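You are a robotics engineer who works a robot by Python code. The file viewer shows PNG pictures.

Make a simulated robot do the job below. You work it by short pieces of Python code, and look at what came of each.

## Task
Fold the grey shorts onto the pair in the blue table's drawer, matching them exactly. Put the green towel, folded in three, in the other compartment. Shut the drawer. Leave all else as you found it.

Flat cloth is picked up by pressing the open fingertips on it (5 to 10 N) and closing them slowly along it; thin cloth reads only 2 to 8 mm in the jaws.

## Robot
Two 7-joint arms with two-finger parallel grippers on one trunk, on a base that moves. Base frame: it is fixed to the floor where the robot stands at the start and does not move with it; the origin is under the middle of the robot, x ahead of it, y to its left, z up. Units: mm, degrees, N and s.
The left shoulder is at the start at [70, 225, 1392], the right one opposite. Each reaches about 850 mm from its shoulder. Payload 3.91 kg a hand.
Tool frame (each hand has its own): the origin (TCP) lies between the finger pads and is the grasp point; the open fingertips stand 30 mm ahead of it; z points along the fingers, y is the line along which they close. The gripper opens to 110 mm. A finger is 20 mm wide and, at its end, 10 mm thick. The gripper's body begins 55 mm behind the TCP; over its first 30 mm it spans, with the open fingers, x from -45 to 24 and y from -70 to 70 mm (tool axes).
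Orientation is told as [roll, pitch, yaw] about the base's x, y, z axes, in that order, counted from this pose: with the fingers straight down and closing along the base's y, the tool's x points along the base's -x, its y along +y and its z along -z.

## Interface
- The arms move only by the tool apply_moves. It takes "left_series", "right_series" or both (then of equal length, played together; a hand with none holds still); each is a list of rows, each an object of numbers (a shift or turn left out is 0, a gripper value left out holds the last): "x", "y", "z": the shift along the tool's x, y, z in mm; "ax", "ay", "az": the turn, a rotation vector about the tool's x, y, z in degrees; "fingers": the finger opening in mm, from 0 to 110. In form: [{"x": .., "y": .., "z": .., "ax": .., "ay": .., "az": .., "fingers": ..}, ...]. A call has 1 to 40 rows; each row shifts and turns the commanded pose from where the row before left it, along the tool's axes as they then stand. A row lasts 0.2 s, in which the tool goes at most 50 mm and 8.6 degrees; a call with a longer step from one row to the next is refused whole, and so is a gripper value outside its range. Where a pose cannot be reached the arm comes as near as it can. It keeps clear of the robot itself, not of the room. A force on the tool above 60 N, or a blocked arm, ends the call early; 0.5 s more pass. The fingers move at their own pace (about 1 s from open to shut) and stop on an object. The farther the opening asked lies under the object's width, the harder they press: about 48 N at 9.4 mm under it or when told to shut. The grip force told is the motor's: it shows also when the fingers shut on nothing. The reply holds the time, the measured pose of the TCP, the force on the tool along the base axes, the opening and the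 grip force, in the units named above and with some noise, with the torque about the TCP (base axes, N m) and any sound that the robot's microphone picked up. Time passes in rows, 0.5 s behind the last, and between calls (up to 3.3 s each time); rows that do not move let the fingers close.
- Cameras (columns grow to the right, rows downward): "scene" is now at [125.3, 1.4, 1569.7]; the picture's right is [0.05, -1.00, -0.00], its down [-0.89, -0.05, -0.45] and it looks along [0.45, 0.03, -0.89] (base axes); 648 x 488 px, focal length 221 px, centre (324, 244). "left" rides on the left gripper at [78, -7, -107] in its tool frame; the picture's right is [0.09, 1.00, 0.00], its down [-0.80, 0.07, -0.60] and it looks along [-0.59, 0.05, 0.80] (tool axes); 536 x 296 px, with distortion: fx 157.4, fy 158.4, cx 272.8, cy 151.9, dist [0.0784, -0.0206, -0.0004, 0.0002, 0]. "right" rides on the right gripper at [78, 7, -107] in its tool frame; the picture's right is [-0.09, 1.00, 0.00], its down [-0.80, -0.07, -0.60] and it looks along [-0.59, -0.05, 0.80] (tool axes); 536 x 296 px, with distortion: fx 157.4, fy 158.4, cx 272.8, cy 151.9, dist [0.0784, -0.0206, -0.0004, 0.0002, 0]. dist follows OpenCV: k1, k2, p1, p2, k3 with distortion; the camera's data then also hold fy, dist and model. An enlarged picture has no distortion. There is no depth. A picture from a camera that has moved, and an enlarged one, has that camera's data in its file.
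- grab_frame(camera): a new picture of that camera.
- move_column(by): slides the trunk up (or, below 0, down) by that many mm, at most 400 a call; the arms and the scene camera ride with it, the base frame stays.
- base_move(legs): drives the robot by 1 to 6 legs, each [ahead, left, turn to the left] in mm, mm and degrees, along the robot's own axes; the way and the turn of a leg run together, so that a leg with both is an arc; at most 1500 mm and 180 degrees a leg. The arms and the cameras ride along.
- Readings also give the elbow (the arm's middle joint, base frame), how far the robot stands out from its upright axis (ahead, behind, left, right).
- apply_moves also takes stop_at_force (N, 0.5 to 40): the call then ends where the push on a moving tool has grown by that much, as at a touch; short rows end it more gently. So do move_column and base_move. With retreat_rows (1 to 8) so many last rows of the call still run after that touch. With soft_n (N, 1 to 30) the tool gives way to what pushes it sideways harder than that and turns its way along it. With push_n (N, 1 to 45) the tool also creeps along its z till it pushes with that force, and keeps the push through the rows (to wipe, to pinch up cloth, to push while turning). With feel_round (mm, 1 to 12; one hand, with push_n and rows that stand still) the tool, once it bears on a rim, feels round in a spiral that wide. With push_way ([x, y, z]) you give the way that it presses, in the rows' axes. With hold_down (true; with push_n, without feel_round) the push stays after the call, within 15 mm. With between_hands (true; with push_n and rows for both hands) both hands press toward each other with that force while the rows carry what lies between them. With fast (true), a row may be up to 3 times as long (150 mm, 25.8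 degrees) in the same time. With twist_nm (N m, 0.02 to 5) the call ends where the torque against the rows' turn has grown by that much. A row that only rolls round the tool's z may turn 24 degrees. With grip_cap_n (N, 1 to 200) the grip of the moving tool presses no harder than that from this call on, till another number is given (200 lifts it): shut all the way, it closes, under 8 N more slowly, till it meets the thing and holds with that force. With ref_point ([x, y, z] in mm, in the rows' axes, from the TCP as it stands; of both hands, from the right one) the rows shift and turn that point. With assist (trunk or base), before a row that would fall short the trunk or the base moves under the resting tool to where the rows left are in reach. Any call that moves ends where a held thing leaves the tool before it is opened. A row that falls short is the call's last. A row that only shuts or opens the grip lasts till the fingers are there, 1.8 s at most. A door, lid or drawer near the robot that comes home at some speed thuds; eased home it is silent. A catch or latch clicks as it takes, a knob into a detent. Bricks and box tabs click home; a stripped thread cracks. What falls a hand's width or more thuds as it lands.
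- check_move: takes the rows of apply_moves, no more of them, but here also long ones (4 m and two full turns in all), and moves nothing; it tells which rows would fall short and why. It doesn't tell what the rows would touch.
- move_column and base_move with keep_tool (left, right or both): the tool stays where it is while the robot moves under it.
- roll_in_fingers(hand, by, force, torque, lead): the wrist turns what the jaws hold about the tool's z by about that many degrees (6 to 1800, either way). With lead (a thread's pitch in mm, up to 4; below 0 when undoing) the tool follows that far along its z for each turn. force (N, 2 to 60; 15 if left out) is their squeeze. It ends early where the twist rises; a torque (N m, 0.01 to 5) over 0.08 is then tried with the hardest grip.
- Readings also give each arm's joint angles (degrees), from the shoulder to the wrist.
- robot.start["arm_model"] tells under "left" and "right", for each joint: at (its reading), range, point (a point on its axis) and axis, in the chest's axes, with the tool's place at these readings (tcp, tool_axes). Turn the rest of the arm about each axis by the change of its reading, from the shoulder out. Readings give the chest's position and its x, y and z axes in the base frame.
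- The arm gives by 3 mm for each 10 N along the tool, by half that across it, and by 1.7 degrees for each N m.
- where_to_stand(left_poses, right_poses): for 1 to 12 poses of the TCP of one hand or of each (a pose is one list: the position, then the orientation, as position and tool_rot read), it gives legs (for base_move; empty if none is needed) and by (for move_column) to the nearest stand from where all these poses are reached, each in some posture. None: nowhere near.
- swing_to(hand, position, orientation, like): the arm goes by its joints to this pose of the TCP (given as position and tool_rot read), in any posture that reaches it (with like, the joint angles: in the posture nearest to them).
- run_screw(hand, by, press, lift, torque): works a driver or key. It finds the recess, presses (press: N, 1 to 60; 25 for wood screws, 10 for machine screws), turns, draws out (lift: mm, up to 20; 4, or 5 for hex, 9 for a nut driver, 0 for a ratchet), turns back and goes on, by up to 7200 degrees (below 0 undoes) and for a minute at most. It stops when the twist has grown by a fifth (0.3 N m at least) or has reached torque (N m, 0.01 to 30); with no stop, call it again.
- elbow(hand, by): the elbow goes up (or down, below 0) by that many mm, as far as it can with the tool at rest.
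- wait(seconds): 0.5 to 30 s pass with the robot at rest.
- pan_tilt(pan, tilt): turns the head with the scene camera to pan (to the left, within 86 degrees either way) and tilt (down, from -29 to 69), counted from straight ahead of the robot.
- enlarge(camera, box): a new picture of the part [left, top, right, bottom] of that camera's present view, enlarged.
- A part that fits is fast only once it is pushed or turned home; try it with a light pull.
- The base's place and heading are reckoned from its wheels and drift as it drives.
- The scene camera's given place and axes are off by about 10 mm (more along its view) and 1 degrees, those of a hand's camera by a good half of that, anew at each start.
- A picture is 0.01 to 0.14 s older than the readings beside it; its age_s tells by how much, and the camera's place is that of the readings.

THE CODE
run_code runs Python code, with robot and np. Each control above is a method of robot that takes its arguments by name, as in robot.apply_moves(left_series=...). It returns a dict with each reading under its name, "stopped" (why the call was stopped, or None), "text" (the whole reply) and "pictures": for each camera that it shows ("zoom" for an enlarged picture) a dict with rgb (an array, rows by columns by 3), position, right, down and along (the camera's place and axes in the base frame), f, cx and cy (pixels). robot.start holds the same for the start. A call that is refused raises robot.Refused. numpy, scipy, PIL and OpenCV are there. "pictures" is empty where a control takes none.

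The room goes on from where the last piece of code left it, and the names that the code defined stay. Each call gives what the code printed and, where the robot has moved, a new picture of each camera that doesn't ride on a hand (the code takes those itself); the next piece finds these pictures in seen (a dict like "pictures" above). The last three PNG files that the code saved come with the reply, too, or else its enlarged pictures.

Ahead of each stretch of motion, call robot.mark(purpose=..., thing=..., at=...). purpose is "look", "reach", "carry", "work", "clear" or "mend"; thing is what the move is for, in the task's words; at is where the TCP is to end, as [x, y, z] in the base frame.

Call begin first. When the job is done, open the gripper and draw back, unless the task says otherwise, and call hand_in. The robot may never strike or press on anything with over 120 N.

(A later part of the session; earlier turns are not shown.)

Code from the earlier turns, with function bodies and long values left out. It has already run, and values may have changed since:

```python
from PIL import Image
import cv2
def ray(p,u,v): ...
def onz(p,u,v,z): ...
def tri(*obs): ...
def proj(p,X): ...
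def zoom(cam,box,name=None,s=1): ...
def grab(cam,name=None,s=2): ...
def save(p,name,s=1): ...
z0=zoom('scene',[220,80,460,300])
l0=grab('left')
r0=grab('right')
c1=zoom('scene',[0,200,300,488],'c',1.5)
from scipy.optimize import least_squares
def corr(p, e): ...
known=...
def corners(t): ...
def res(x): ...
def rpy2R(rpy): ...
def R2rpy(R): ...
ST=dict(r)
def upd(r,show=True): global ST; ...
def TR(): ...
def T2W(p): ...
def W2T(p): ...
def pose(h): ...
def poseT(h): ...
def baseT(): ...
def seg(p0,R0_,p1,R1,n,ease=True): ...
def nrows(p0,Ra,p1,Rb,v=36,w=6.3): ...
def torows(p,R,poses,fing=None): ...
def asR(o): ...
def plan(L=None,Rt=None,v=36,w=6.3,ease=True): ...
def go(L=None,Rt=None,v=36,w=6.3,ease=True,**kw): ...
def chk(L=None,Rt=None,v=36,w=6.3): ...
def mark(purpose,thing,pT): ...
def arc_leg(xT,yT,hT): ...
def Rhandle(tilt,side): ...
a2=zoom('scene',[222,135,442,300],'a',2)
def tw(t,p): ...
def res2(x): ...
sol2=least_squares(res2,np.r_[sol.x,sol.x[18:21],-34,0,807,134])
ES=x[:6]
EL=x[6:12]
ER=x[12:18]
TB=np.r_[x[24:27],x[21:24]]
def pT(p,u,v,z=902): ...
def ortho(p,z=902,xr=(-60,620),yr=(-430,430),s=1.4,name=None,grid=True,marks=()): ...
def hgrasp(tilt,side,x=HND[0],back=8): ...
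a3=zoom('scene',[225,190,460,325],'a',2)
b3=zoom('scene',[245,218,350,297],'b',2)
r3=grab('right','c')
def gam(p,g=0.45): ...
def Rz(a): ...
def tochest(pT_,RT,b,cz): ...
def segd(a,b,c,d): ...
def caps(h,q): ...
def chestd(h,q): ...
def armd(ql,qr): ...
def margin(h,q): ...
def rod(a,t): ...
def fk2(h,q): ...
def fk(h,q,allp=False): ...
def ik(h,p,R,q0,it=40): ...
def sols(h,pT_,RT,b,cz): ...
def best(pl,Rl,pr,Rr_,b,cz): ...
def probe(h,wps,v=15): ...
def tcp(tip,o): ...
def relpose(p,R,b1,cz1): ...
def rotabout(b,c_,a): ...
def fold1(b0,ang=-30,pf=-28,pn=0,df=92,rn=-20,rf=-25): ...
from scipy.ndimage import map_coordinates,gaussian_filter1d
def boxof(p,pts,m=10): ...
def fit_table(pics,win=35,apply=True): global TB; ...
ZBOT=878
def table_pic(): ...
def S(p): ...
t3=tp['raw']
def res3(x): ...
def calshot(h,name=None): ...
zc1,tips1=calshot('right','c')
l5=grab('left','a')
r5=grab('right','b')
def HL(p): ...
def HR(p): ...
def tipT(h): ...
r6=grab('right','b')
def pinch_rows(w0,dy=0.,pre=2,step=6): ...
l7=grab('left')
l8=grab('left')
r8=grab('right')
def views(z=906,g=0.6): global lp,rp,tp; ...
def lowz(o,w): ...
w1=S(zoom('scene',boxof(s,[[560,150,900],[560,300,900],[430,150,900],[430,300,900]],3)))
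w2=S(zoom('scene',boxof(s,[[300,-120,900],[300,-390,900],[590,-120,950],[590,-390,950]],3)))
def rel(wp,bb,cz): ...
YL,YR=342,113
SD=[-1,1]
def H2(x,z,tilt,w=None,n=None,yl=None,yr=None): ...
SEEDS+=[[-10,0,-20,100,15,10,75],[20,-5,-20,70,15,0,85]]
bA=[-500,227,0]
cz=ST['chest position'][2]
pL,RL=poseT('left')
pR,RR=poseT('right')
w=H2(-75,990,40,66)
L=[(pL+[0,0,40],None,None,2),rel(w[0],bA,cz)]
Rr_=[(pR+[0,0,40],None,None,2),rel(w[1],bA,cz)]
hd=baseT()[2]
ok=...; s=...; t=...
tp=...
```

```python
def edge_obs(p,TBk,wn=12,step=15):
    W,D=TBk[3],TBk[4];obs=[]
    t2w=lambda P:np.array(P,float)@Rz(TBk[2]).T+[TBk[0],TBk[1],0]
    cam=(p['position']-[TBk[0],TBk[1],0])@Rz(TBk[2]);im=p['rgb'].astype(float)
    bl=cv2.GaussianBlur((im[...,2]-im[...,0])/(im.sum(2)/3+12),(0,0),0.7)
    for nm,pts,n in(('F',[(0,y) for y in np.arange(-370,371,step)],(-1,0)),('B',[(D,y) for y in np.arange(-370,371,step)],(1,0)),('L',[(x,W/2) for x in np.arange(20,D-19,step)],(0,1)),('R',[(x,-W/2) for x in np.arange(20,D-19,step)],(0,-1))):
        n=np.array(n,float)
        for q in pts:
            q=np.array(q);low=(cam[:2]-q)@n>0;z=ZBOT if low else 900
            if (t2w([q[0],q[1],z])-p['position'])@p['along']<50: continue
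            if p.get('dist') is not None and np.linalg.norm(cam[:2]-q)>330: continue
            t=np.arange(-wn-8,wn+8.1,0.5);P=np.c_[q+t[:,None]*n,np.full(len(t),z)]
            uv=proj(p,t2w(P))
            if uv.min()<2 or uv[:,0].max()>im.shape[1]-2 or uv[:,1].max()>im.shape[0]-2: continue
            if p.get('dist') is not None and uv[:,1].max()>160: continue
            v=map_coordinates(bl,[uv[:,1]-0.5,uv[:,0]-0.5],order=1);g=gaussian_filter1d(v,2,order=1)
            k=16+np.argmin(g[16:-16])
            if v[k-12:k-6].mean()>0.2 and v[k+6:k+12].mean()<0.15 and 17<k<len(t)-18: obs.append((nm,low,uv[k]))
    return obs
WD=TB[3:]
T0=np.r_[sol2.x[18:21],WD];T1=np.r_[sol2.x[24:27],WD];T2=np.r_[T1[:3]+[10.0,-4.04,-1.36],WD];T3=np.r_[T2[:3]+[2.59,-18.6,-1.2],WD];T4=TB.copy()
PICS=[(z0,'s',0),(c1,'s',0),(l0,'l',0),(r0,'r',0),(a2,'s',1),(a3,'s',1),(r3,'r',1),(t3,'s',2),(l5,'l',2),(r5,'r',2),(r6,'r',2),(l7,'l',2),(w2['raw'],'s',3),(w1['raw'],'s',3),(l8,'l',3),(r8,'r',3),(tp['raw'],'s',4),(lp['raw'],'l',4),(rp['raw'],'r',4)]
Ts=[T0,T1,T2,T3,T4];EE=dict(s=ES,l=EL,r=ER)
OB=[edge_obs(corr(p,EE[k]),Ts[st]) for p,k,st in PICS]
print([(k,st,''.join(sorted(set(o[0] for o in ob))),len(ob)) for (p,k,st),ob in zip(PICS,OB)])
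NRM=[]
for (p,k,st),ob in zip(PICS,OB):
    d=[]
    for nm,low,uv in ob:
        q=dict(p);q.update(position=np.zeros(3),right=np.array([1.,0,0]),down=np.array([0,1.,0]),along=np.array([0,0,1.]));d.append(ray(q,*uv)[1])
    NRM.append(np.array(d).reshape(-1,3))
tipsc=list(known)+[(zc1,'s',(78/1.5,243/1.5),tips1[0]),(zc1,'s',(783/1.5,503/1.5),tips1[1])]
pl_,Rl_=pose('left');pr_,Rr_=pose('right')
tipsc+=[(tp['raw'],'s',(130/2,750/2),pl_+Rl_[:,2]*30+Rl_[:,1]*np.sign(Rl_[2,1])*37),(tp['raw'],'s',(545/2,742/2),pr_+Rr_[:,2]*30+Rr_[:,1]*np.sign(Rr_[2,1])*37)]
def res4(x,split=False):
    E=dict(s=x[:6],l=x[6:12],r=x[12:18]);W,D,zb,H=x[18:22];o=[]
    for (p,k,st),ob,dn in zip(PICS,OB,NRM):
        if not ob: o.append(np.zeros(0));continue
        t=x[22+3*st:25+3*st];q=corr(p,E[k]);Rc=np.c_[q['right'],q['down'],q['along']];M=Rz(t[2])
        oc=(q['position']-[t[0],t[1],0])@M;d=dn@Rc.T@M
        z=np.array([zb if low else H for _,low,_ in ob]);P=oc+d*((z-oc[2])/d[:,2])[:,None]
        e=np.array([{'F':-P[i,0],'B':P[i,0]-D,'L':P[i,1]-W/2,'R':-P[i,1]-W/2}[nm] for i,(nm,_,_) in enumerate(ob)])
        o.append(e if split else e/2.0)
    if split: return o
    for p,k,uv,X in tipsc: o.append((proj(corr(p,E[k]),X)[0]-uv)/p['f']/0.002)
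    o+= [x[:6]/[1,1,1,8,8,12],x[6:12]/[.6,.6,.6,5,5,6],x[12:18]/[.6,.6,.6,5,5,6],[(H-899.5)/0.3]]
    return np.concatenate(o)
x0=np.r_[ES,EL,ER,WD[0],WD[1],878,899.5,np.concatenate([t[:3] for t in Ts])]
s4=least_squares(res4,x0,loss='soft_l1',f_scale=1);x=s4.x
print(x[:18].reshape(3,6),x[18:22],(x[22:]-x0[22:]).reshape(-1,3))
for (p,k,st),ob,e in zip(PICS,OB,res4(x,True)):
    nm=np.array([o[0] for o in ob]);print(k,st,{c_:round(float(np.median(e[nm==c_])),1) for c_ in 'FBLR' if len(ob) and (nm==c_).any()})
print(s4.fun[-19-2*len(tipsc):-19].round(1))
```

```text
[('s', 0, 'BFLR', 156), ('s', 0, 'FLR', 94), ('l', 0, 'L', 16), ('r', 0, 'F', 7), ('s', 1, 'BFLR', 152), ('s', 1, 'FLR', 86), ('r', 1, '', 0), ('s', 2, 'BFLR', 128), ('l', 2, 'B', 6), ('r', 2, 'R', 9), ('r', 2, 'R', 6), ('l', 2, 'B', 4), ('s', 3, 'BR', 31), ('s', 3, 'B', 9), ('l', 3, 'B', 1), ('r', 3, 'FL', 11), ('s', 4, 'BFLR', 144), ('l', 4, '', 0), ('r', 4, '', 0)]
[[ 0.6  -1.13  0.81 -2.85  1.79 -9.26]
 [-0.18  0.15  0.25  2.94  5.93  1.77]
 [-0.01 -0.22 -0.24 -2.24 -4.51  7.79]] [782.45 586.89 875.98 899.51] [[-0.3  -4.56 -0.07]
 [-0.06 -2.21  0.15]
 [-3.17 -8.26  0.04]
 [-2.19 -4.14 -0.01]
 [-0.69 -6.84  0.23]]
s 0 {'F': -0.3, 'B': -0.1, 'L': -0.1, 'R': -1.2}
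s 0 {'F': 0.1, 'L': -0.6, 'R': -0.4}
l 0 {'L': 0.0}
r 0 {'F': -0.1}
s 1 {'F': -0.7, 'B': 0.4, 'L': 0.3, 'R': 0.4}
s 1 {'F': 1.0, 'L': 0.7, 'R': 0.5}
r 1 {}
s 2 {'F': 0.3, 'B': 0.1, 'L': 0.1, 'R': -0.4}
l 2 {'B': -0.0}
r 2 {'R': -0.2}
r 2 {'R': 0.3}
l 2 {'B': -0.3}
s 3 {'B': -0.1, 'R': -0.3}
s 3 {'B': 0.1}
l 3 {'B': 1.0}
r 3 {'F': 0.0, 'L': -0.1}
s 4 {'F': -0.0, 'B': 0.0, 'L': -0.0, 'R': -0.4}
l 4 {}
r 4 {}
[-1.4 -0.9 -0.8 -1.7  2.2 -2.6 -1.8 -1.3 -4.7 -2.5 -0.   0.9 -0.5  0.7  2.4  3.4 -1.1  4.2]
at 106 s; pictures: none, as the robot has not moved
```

```python
ES,EL,ER=x[:6],x[6:12],x[12:18];TB=np.r_[x[34:37],x[18:20],899.5];ZBOT=876
print('base',baseT(),tipT('left'),tipT('right'))
def overlay(p,name,s=2,g=0.6,hands=('left','right'),extra=()):
    im=np.array(Image.fromarray(gam(p,g)['rgb']).resize((int(p['rgb'].shape[1]*s),int(p['rgb'].shape[0]*s)),Image.LANCZOS))
    def line(P,col):
        if ((np.array(P)-p['position'])@p['along']).min()<10: return
        cv2.polylines(im,[np.round(proj(p,P)*s).astype(np.int32)],False,col,1,cv2.LINE_AA)
    for h in hands:
        pp,R=pose(h);w=ST[h+'_width']
        for sg in(1,-1):
            line([pp+R@[a,sg*(w/2+b_),30] for a,b_ in((-10,0),(10,0),(10,10),(-10,10),(-10,0))],(255,255,0))
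    line(T2W([[0,y,899.5] for y in np.linspace(-391,391,40)]),(255,0,0))
    for P in extra: line(T2W(P),(0,255,0))
    save(im,name)
s=S(grab('scene'));z5=S(zoom('scene',boxof(s,[[40,400,900],[40,40,900],[-150,400,1000],[-150,40,1000]],3)))
overlay(z5,'a');overlay(HL(lp['raw']),'b');overlay(HR(rp['raw']),'c')
```

```text
base [-496.67  212.16   -0.08] [-74.38 327.35 988.02] [-73.73  97.47 989.44]
at 106 s; pictures: a.png, b.png, c.png
```

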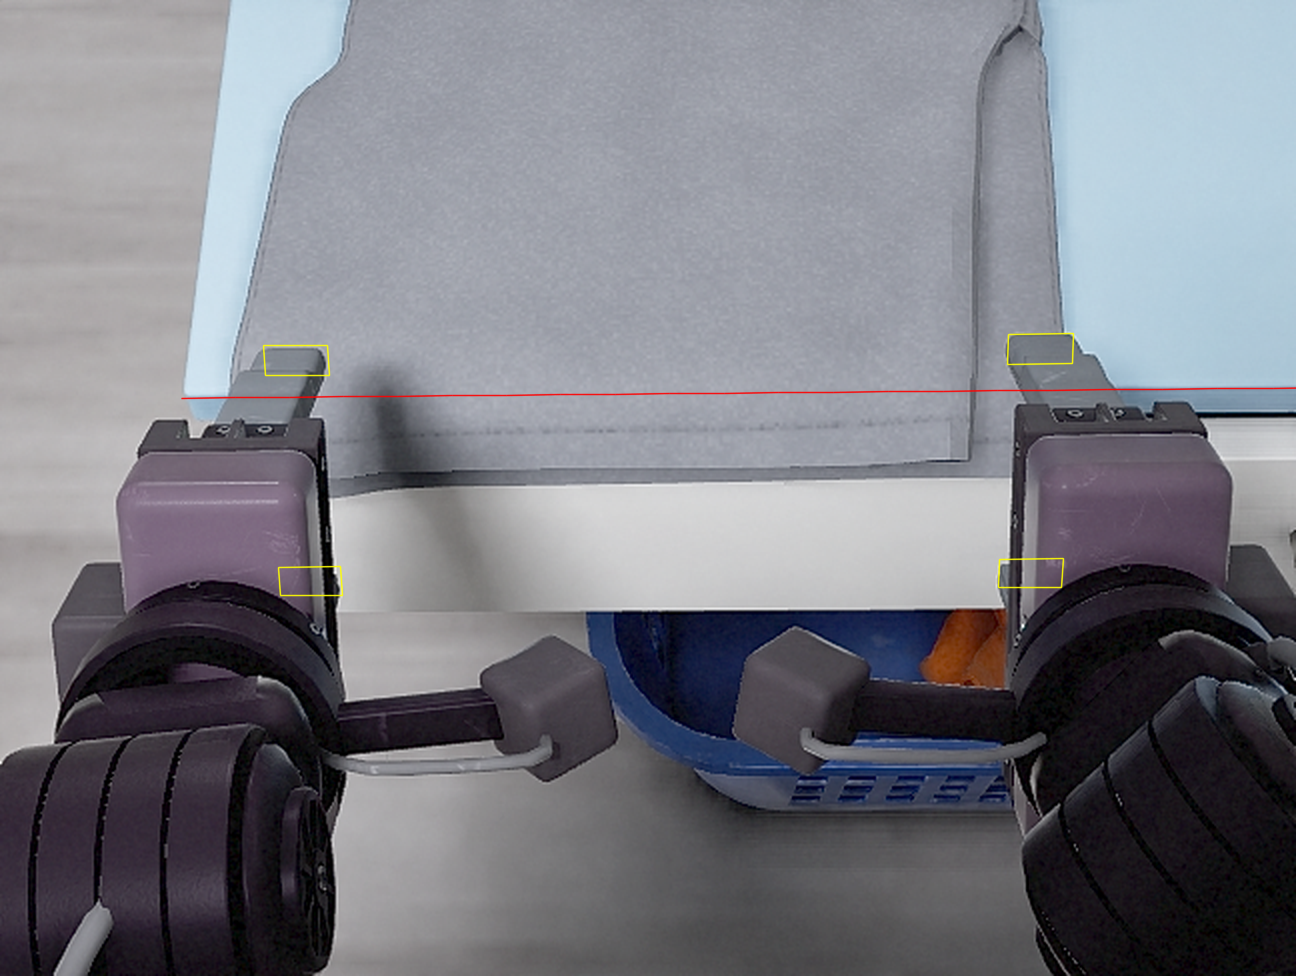

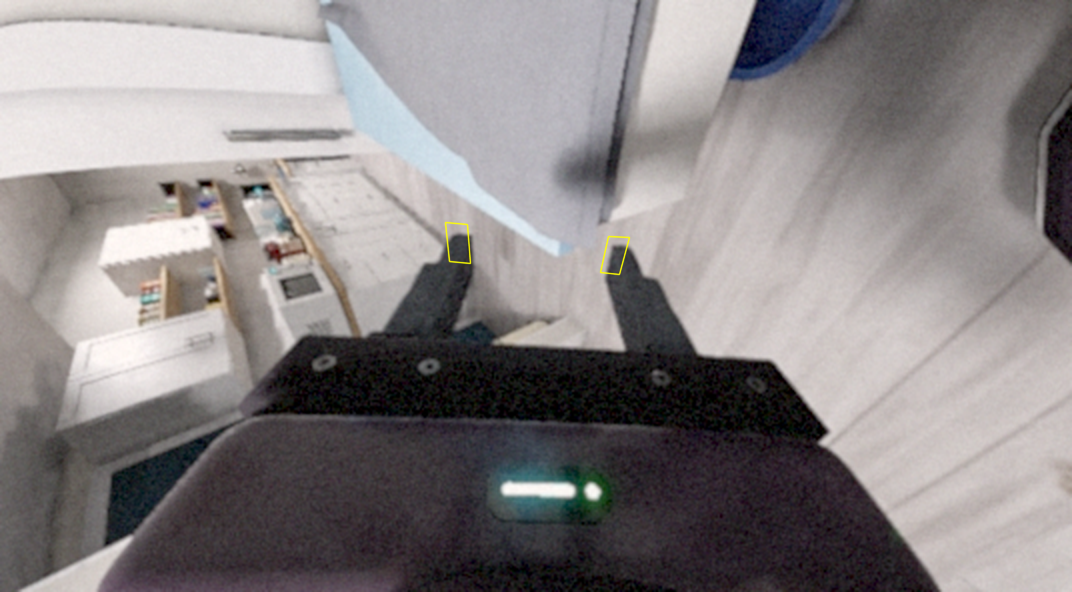

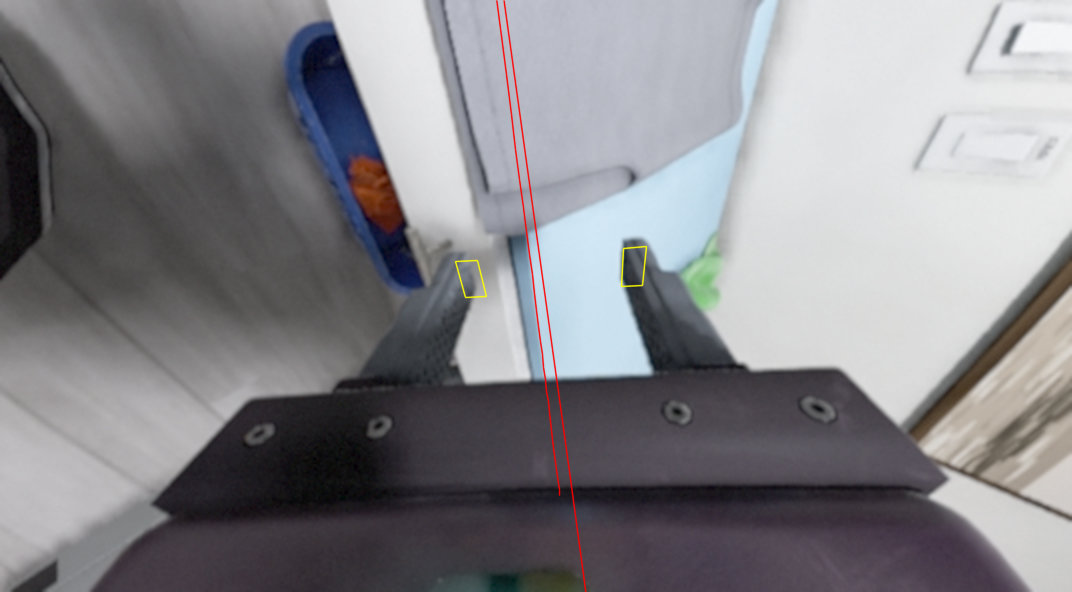

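```python
rp2=HR(rp['raw']);lp2=HL(lp['raw'])
X,e=tri((z5,968/2,459/2),(rp2,487/2,193/2));print('T inner',W2T(X),e)
for zz in(900,890,880,870): print(zz,'B hem',pT(z5,1000/2,477/2,zz),pT(z5,600/2,483/2,zz),pT(z5,335/2,496/2,zz),'T hem',pT(z5,600/2,468/2,zz),'| right cam B corner',pT(rp2,482/2,232/2,zz),'left cam B',pT(lp2,611/2,218/2,zz))
print('drawer front top edge',pT(z5,1270/2,457/2,872))
zr=HR(zoom('right',[200,50,340,150]));save(gam(zr,0.8),'a',1.5)
zl=HL(zoom('left',[230,50,370,150]));save(gam(zl,0.8),'b',1.5)
tp=table_pic();_=ortho(gam(tp,0.7),name='c',z=905,xr=(-60,520),yr=(0,420),s=1.8)
```

```text
T inner [-16.75 101.16 878.98] [1.4, 1.4]
900 B hem [-35.3   92.77 900.  ] [-36.4  235.88 900.  ] [-40.7  330.98 900.  ] T hem [-30.44 235.9  900.  ] | right cam B corner [-43.03  86.33 900.  ] left cam B [-49.68 337.08 900.  ]
890 B hem [-30.45  90.97 890.  ] [-31.57 236.14 890.  ] [-35.93 332.61 890.  ] T hem [-25.52 236.16 890.  ] | right cam B corner [-35.88  81.35 890.  ] left cam B [-42.43 341.56 890.  ]
880 B hem [-25.61  89.17 880.  ] [-26.73 236.4  880.  ] [-31.16 334.23 880.  ] T hem [-20.6  236.42 880.  ] | right cam B corner [-28.73  76.37 880.  ] left cam B [-35.19 346.05 880.  ]
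870 B hem [-20.76  87.37 870.  ] [-21.9  236.66 870.  ] [-26.39 335.86 870.  ] T hem [-15.68 236.67 870.  ] | right cam B corner [-21.58  71.4  870.  ] left cam B [-27.95 350.53 870.  ]
drawer front top edge [-14.4  -13.26 872.  ]
at 106 s; pictures: a.png, b.png, c.png
```

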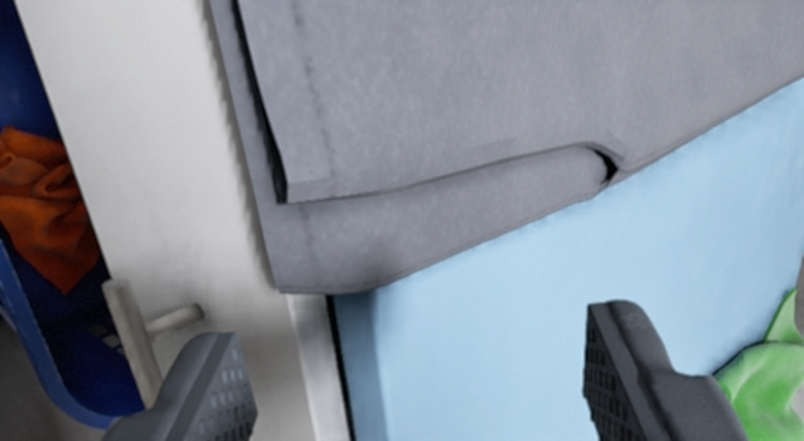

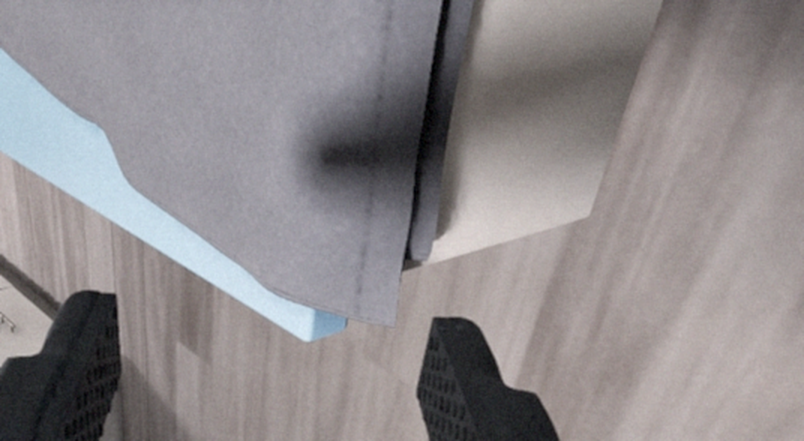

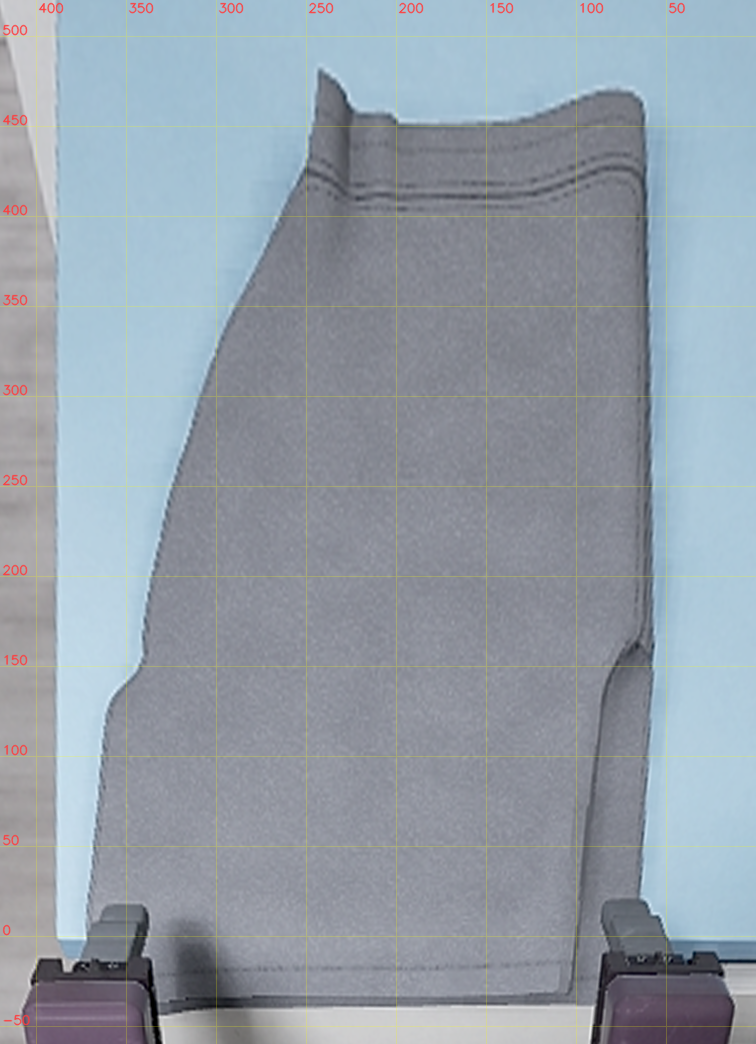

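```python
YL,YR=334,115
def two(*ws): return [w[0] for w in ws],[w[1] for w in ws]
TI=-3
pre=[H2(-62,925,15,62),H2(-45,882,TI),H2(-6,882,TI,None,4)]
rest=[H2(-6,892,TI),H2(-20,911,TI),H2(-4,911,TI),H2(20,965,25),H2(60,1015,55)]
s=plan(*two(*pre));t=robot.check_move(**s)['text'];print(len(s['left_series']),t)
t2=robot.check_move(**plan(*two(*(pre+rest)),v=45,w=8))['text'];print(t2)
def hands(names='ab',box=(190,40,350,160)):
    global zl,zr
    zl=HL(zoom('left',box));zr=HR(zoom('right',box))
    save(np.hstack([gam(zl,0.75)['rgb'],gam(zr,0.75)['rgb']]),names[0],1.3)
if 'short' not in t+t2:
    upd(robot.apply_moves(**s));print(tipT('left'),tipT('right'));hands()
    z5=S(zoom('scene',boxof(S(grab('scene')),[[40,400,900],[40,40,900],[-100,400,900],[-100,40,900]],3)));overlay(z5,'b')
```

```text
12 every row is in reach
every row is in reach
t 108.6 stopped: None | base [343.7, -710.2, 72.0] chest z 1404.8 out [490.0, 260.0, 300.0, 310.0]
   left T [-41.  334.2 880.4] rpy [-92.6, -0.2, 162.2] F [-4.5, -9.4, 0.5] w 61.6 g 0.1 q [-8.4, 2.8, -36.0, 58.6, 45.3, 35.0, 114.9]
   right T [-41.9 115.5 880. ] rpy [92.6, -0.2, -18.2] F [0.6, -8.7, 4.4] w 61.8 g 0.0 q [8.3, 6.0, -77.1, 41.2, 77.0, 5.9, 143.2]
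   >> left joints allow a turn about the tool's z of: [320.0, -80.0]
   >> right joints allow a turn about the tool's z of: [80.0, -320.0]
[-11.04 334.25 881.76] [-11.9  115.37 881.36]
at 109 s; pictures: scene, a.png, b.png
```

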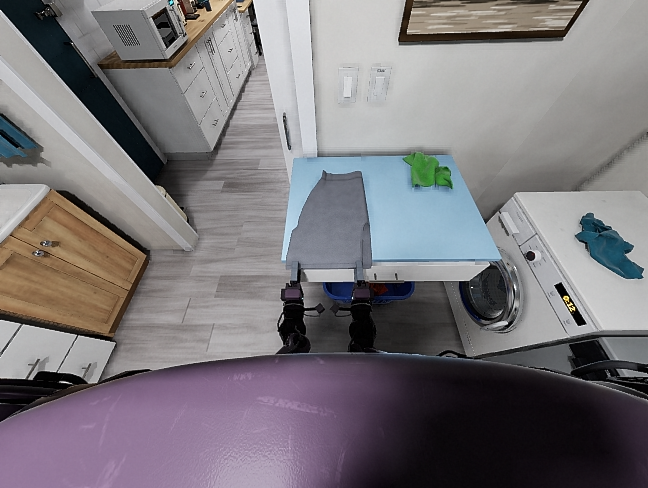

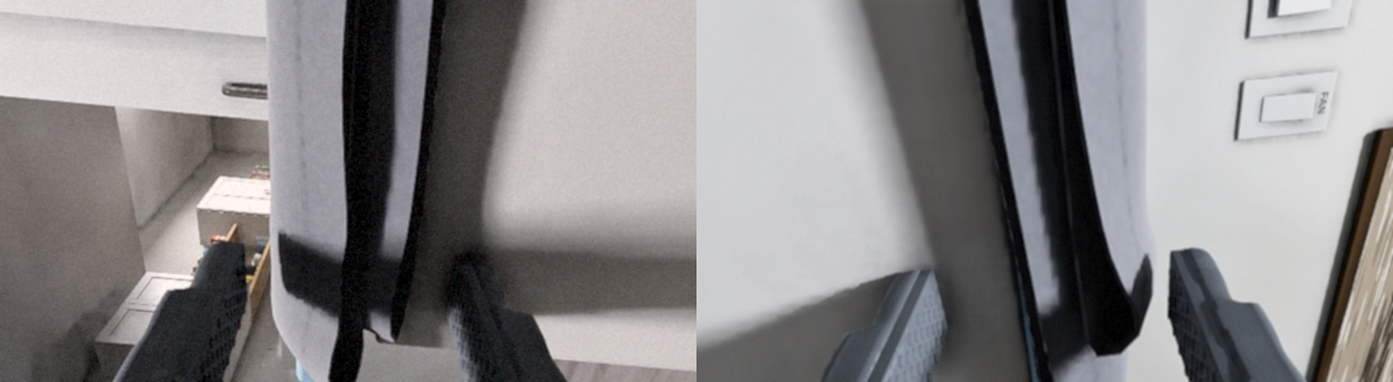

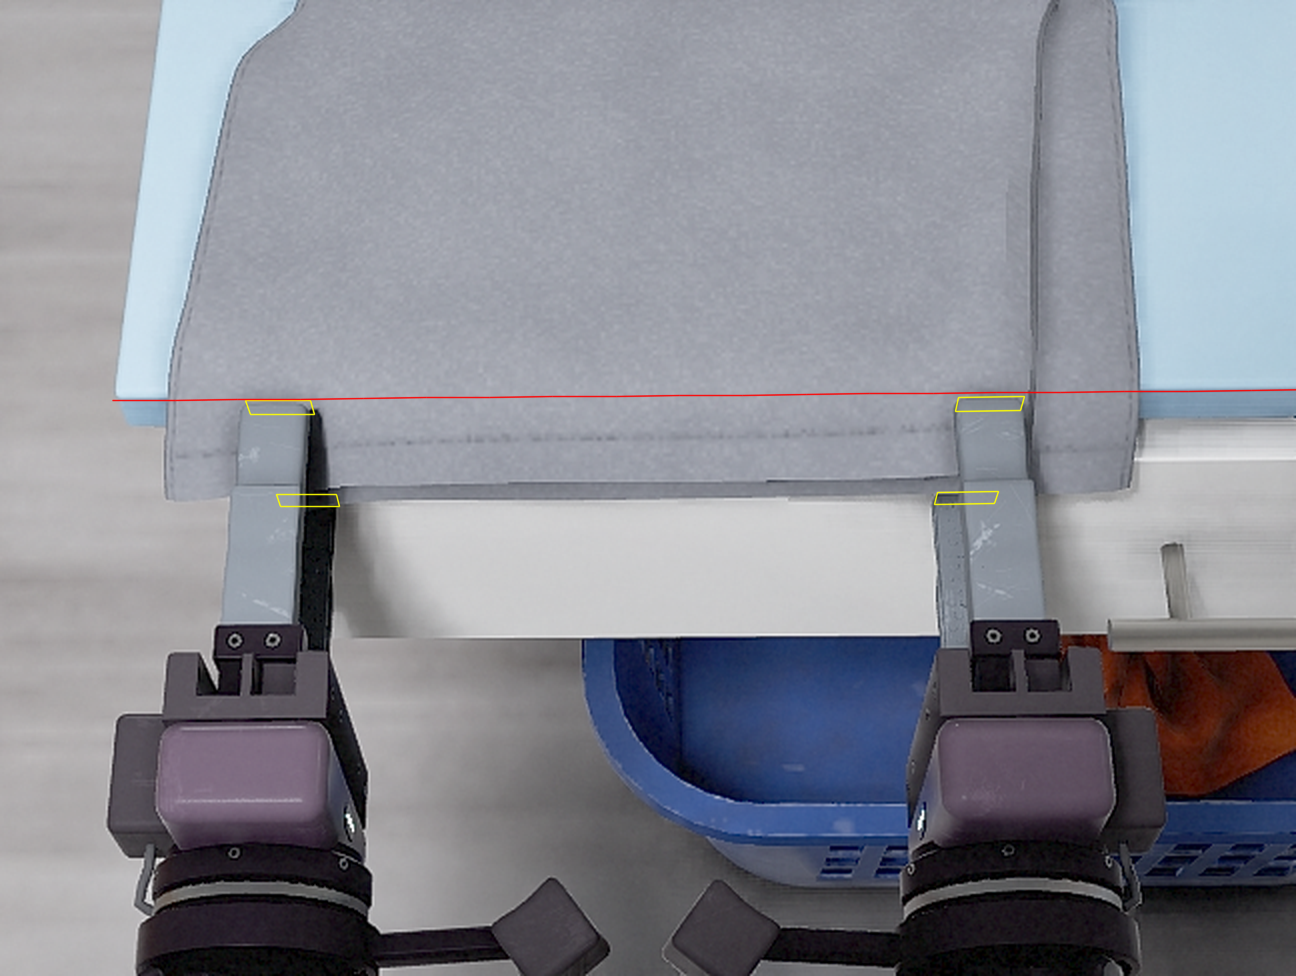

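```python
off=5.0
mark('reach','grey shorts, hems',H2(-4,904,TI)[0][0])
W=[H2(-11-off,893,TI,None,1),H2(-15-off,902,TI,50,1),H2(-19-off,908,TI,38,1),H2(-23-off,912,TI,26,1),H2(-23-off,912.5,TI,None,1),H2(-5-off,912.5,TI,None,3)]
go(*two(*W),ease=False);print(tipT('left'),tipT('right'));hands()
z5=S(zoom('scene',boxof(S(grab('scene')),[[40,400,900],[40,40,900],[-100,400,900],[-100,40,900]],3)));overlay(z5,'b')
```

```text
t 111.5 stopped: None | base [343.8, -709.8, 72.0] chest z 1404.7 out [490.0, 260.0, 320.0, 350.0]
   left T [-35.3 333.9 911.3] rpy [-93.2, 0.2, 162.1] F [-1.3, -4.0, -0.1] w 25.6 g 0.1 q [-10.9, 6.5, -37.8, 68.6, 45.3, 30.0, 112.4]
   right T [-34.3 114.  911.7] rpy [93.3, 0.3, -17.9] F [1.9, -0.2, 2.0] w 25.8 g 0.0 q [2.8, 11.8, -66.5, 59.0, 70.1, 12.2, 131.0]
   >> left joints allow a turn about the tool's z of: [310.0, -90.0]
   >> right joints allow a turn about the tool's z of: [80.0, -310.0]
[ -5.3  333.96 912.97] [ -4.37 113.96 913.43]
at 111 s; pictures: scene, a.png, b.png
```

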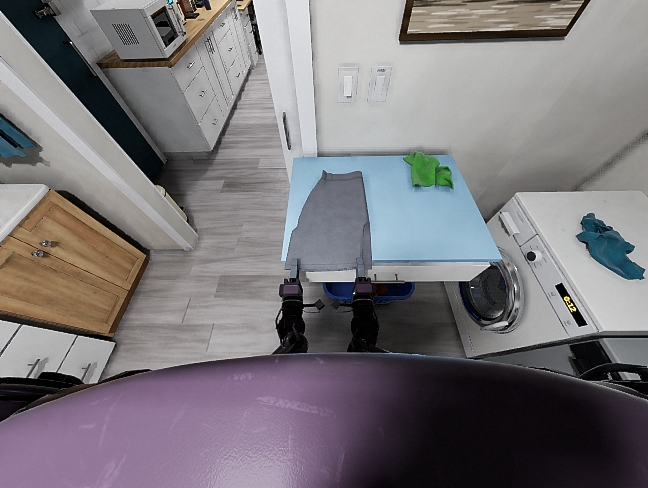

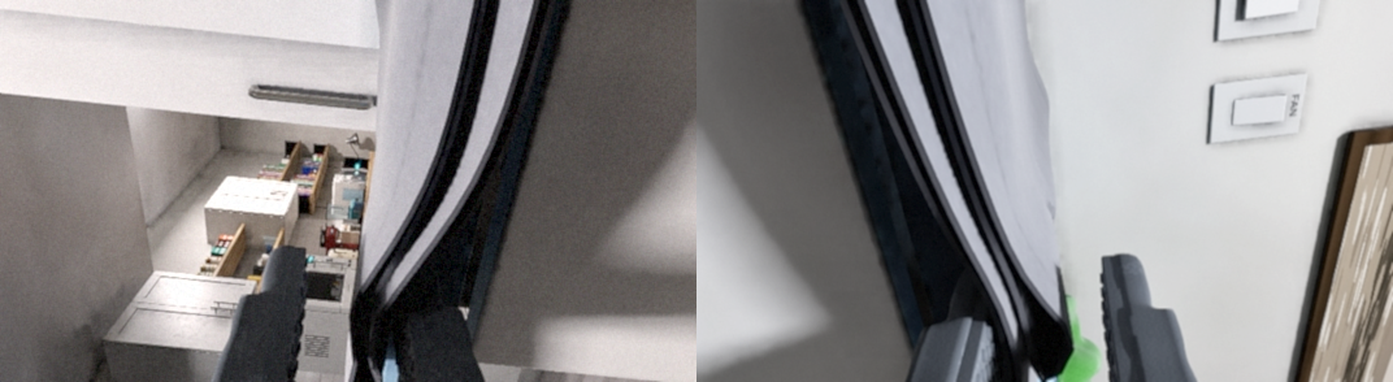

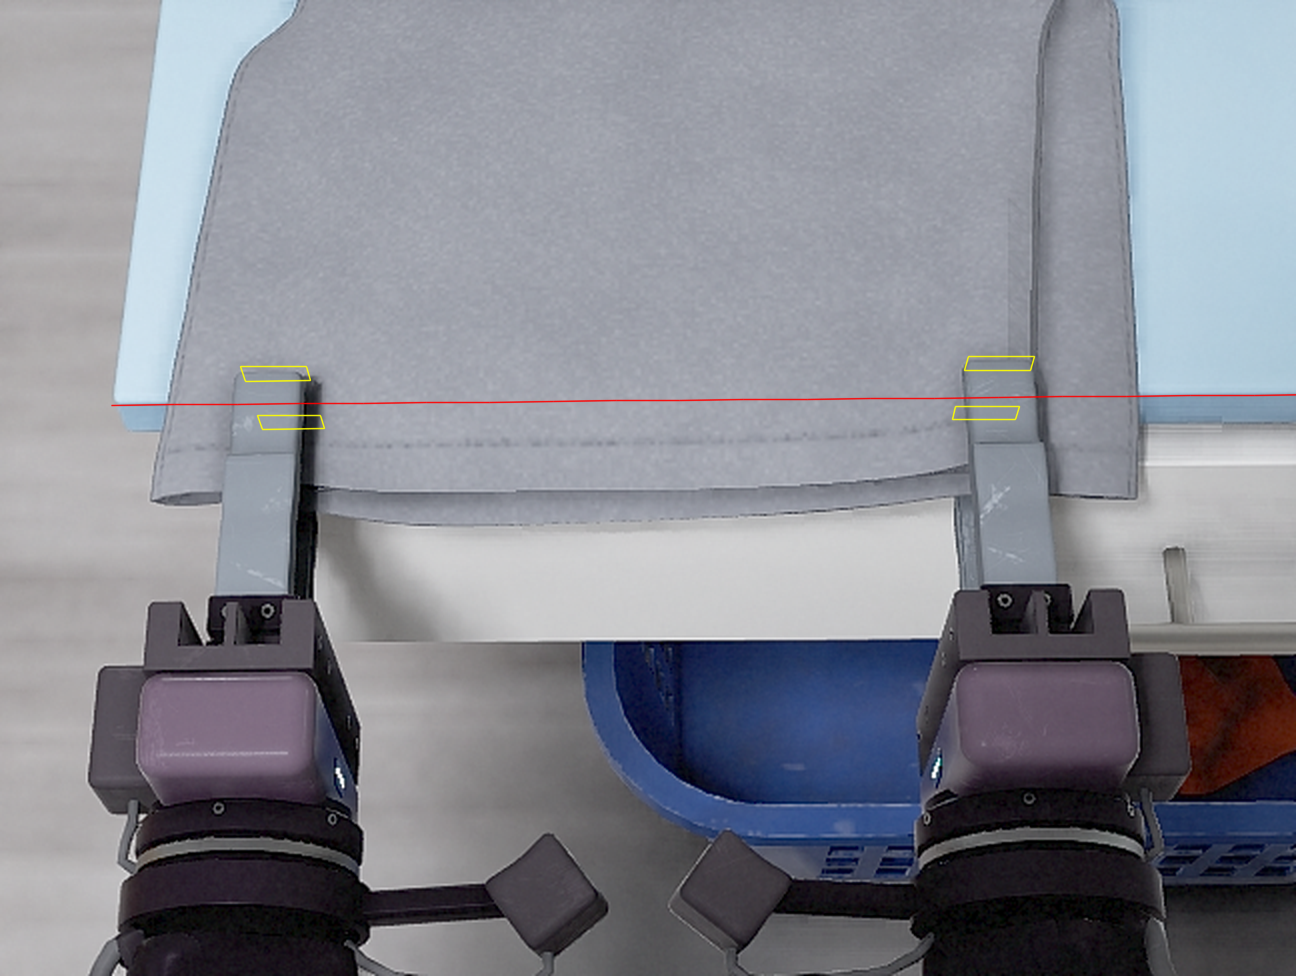

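```python
print([pT(z5,u/2,v/2,906).round(1) for u,v in((318,487),(320,512),(966,465),(960,495))])
mark('work','grey shorts, cross fold',H2(346,915,100)[0][0])
upd(robot.apply_moves(left_series=[{'fingers':0}],right_series=[{'fingers':0}]))
W=[H2(12,958,18,None,3),H2(60,1018,52,None,5)]
s=plan(*two(*W),ease=False);t=robot.check_move(**s)['text'];print(t)
if 'short' not in t and min(ST['left_width'],ST['right_width'])>1.5:
    upd(robot.apply_moves(**s));views()
```

```text
[array([-32.7, 322.2, 906. ]), array([-41.2, 321. , 906. ]), array([-27., 123., 906.]), array([-37.2, 125.6, 906. ])]
t 112.6 stopped: None | base [343.8, -709.7, 72.0] chest z 1404.7 out [490.0, 260.0, 320.0, 350.0]
   left T [-35.3 333.8 910.6] rpy [-93.2, 0.3, 162.1] F [-1.5, -3.9, 0.0] w 4.2 g 48.5 q [-10.8, 6.5, -37.8, 68.5, 45.3, 30.1, 112.5]
   right T [-34.3 114.2 911.3] rpy [93.3, 0.3, -17.9] F [1.3, 0.1, 2.2] w 4.0 g 47.8 q [2.8, 11.7, -66.4, 58.9, 70.0, 12.3, 131.1]
   >> left joints allow a turn about the tool's z of: [310.0, -90.0]
   >> right joints allow a turn about the tool's z of: [80.0, -310.0]
every row is in reach
t 114.7 stopped: None | base [343.8, -709.7, 72.0] chest z 1404.5 out [570.0, 260.0, 330.0, 380.0]
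   left T [  41.2  334.1 1042.1] rpy [-38.3, -0.2, 162.1] F [-0.8, -1.7, -1.4] w 4.2 g 47.5 q [3.7, 9.5, -29.3, 107.6, 28.8, -70.5, 91.8]
   right T [  40.6  115.1 1041.8] rpy [38.3, -0.2, -17.5] F [2.8, 1.2, -1.8] w 4.0 g 48.7 q [8.6, 18.0, -35.6, 107.6, 14.2, -72.9, 115.2]
   >> left joints allow a turn about the tool's z of: [360.0, -50.0]
   >> right joints allow a turn about the tool's z of: [100.0, -360.0]
tips [  59.8   334.17 1018.56] [  59.17  115.11 1018.26]
at 115 s; pictures: scene, a.png, b.png, c.png
```

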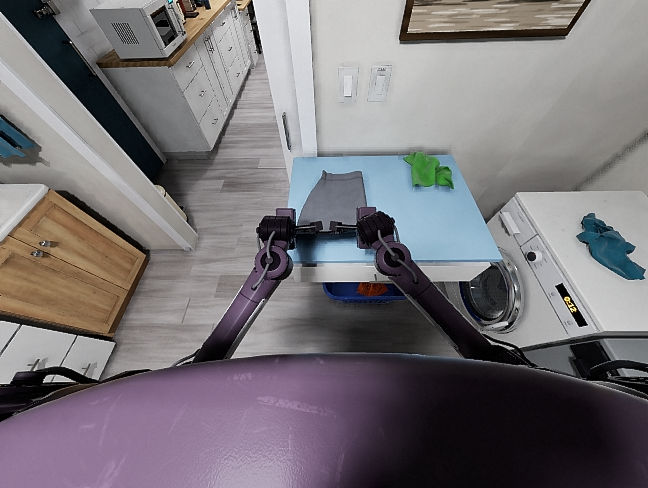

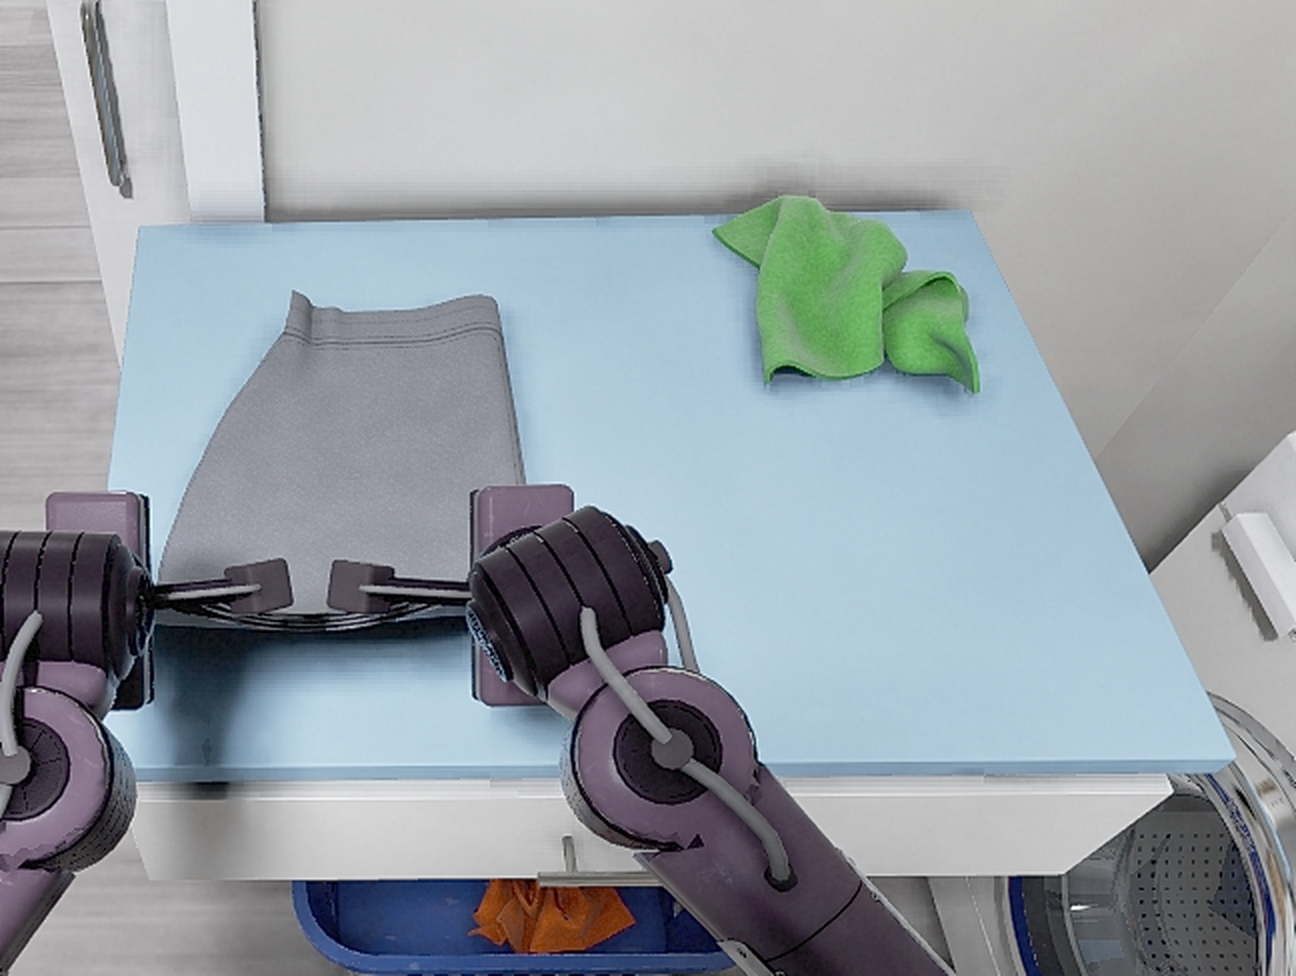

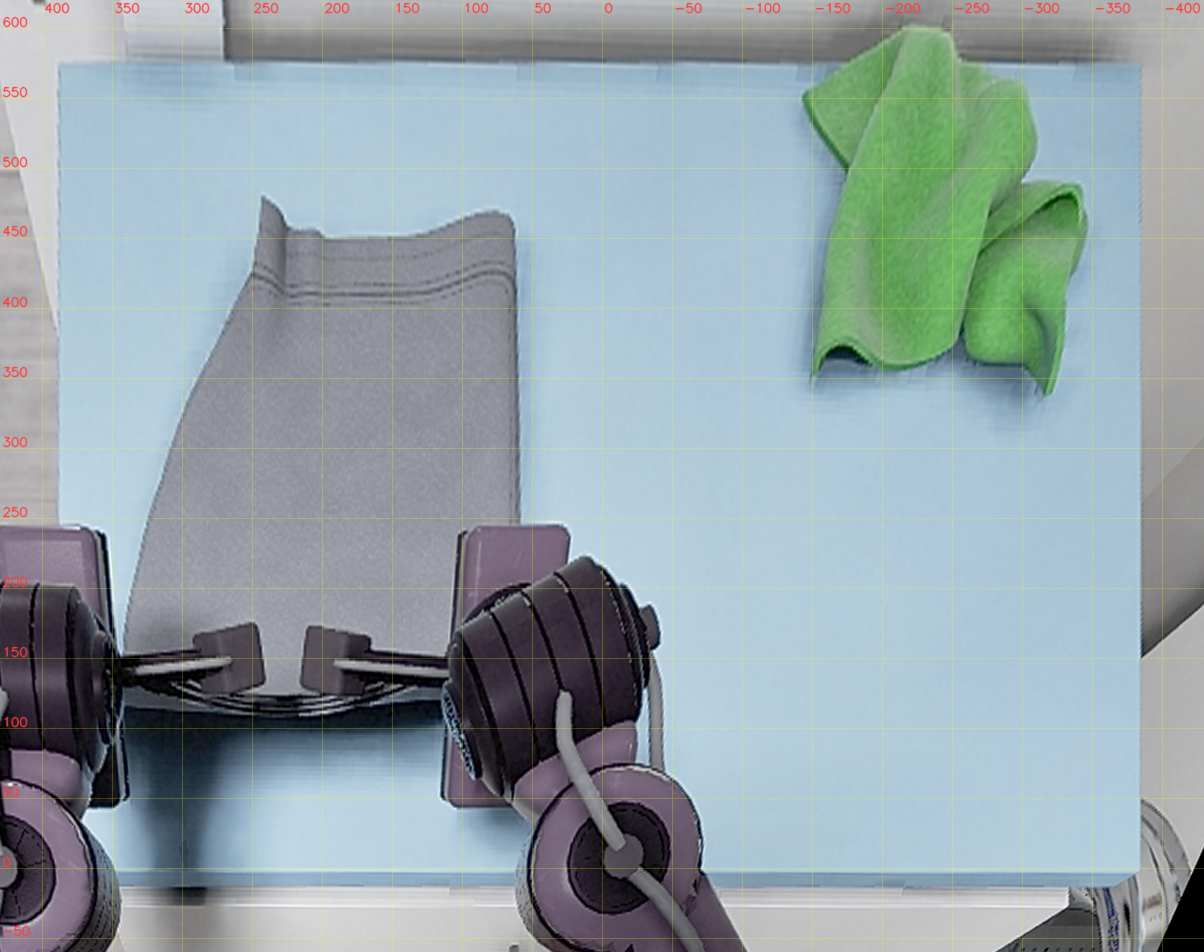

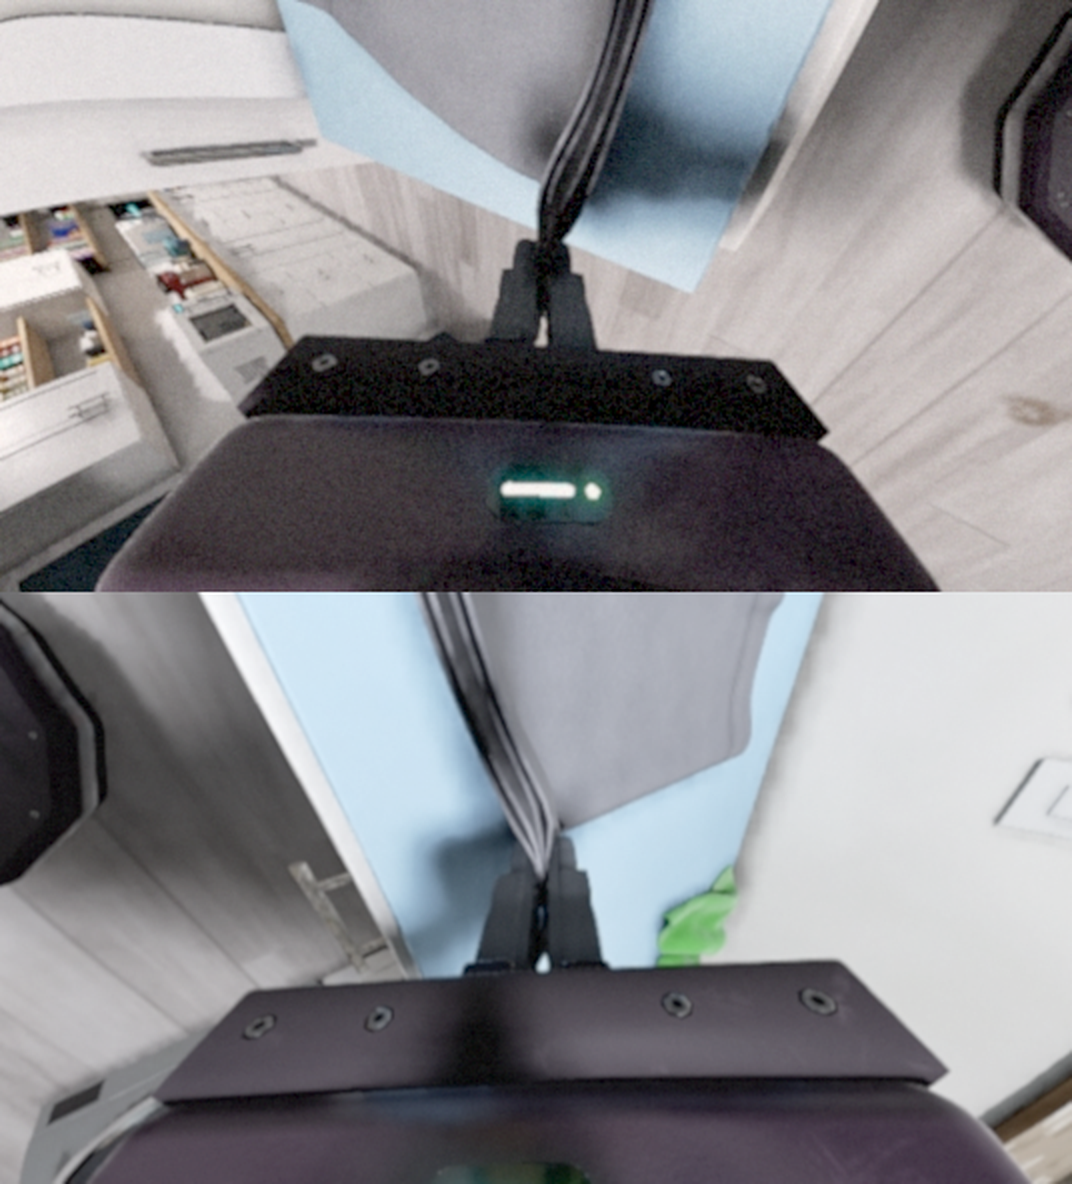

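```python
XC=x.copy()
TBsave=TB.copy();TB=np.r_[XC[25:28],XC[18:20],899.5]
sb=S(b3);rr=HR(r3);sa=S(a3)
for nm,ub,ur in [('waist right',(1105,846),(826,108)),('waist left',(482,843),(1040,92)),('notch',(449,648),(1004,160))]:
    X,e=tri((sb,ub[0]/2,ub[1]/2),(rr,ur[0]/2,ur[1]/2));print(nm,W2T(X),e)
for nm,(u,v),zz in[('waistR',(1105,848),745),('waistL',(482,843),746),('waist mid low',(800,866),738),('hemOuter',(160,621),738),('hemInner',(205,652),742),('backL',(330,180),746),('backR',(1080,165),748)]:
    print(nm,pT(sb,u/2,v/2,zz).round(1))
TB=TBsave
upd(robot.base_move(legs=[[232,0,0]]))
tp=table_pic();fit_table([tp]);views()
```

```text
waist right [-196.7   -17.66  744.73] [2.8, 2.8]
waist left [-195.05  174.43  751.19] [1.3, 1.3]
notch [-128.44  191.74  754.09] [1.2, 1.2]
waistR [-194.5  -17.3  745. ]
waistL [-191.2  175.8  746. ]
waist mid low [-196.3   77.4  738. ]
hemOuter [-106.9  293.3  738. ]
hemInner [-120.9  275.   742. ]
backL [ 72.3 259.7 746. ]
backR [ 72.5 -15.3 748. ]
t 117.9 stopped: None | base [406.9, -488.1, 72.2] chest z 1404.5 out [570.0, 260.0, 330.0, 380.0]
   left T [ 270.5  334.3 1042.2] rpy [-38.3, -0.2, 162.0] F [0.3, -2.5, -2.1] w 4.2 g 47.9 q [3.8, 9.6, -29.5, 107.6, 29.0, -70.5, 91.8]
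   right T [ 269.9  115.6 1041.9] rpy [38.3, -0.2, -17.7] F [0.3, 1.0, 0.3] w 4.0 g 48.2 q [8.7, 17.9, -35.4, 107.5, 14.2, -72.9, 115.1]
fit [-0.08 -2.45 -0.15] {'F': (59, -1.8), 'B': (66, -0.6), 'L': (33, -1.4), 'R': (53, -0.4)}
fit [-0.12  0.   -0.01] {'F': (54, -2.0), 'B': (67, -0.5), 'L': (26, -1.6), 'R': (55, -0.4)}
base [-264.57  220.25    0.28]
tips [ 290.5   335.76 1018.66] [ 290.61  116.92 1018.36]
at 118 s; pictures: scene, a.png, b.png, c.png
```

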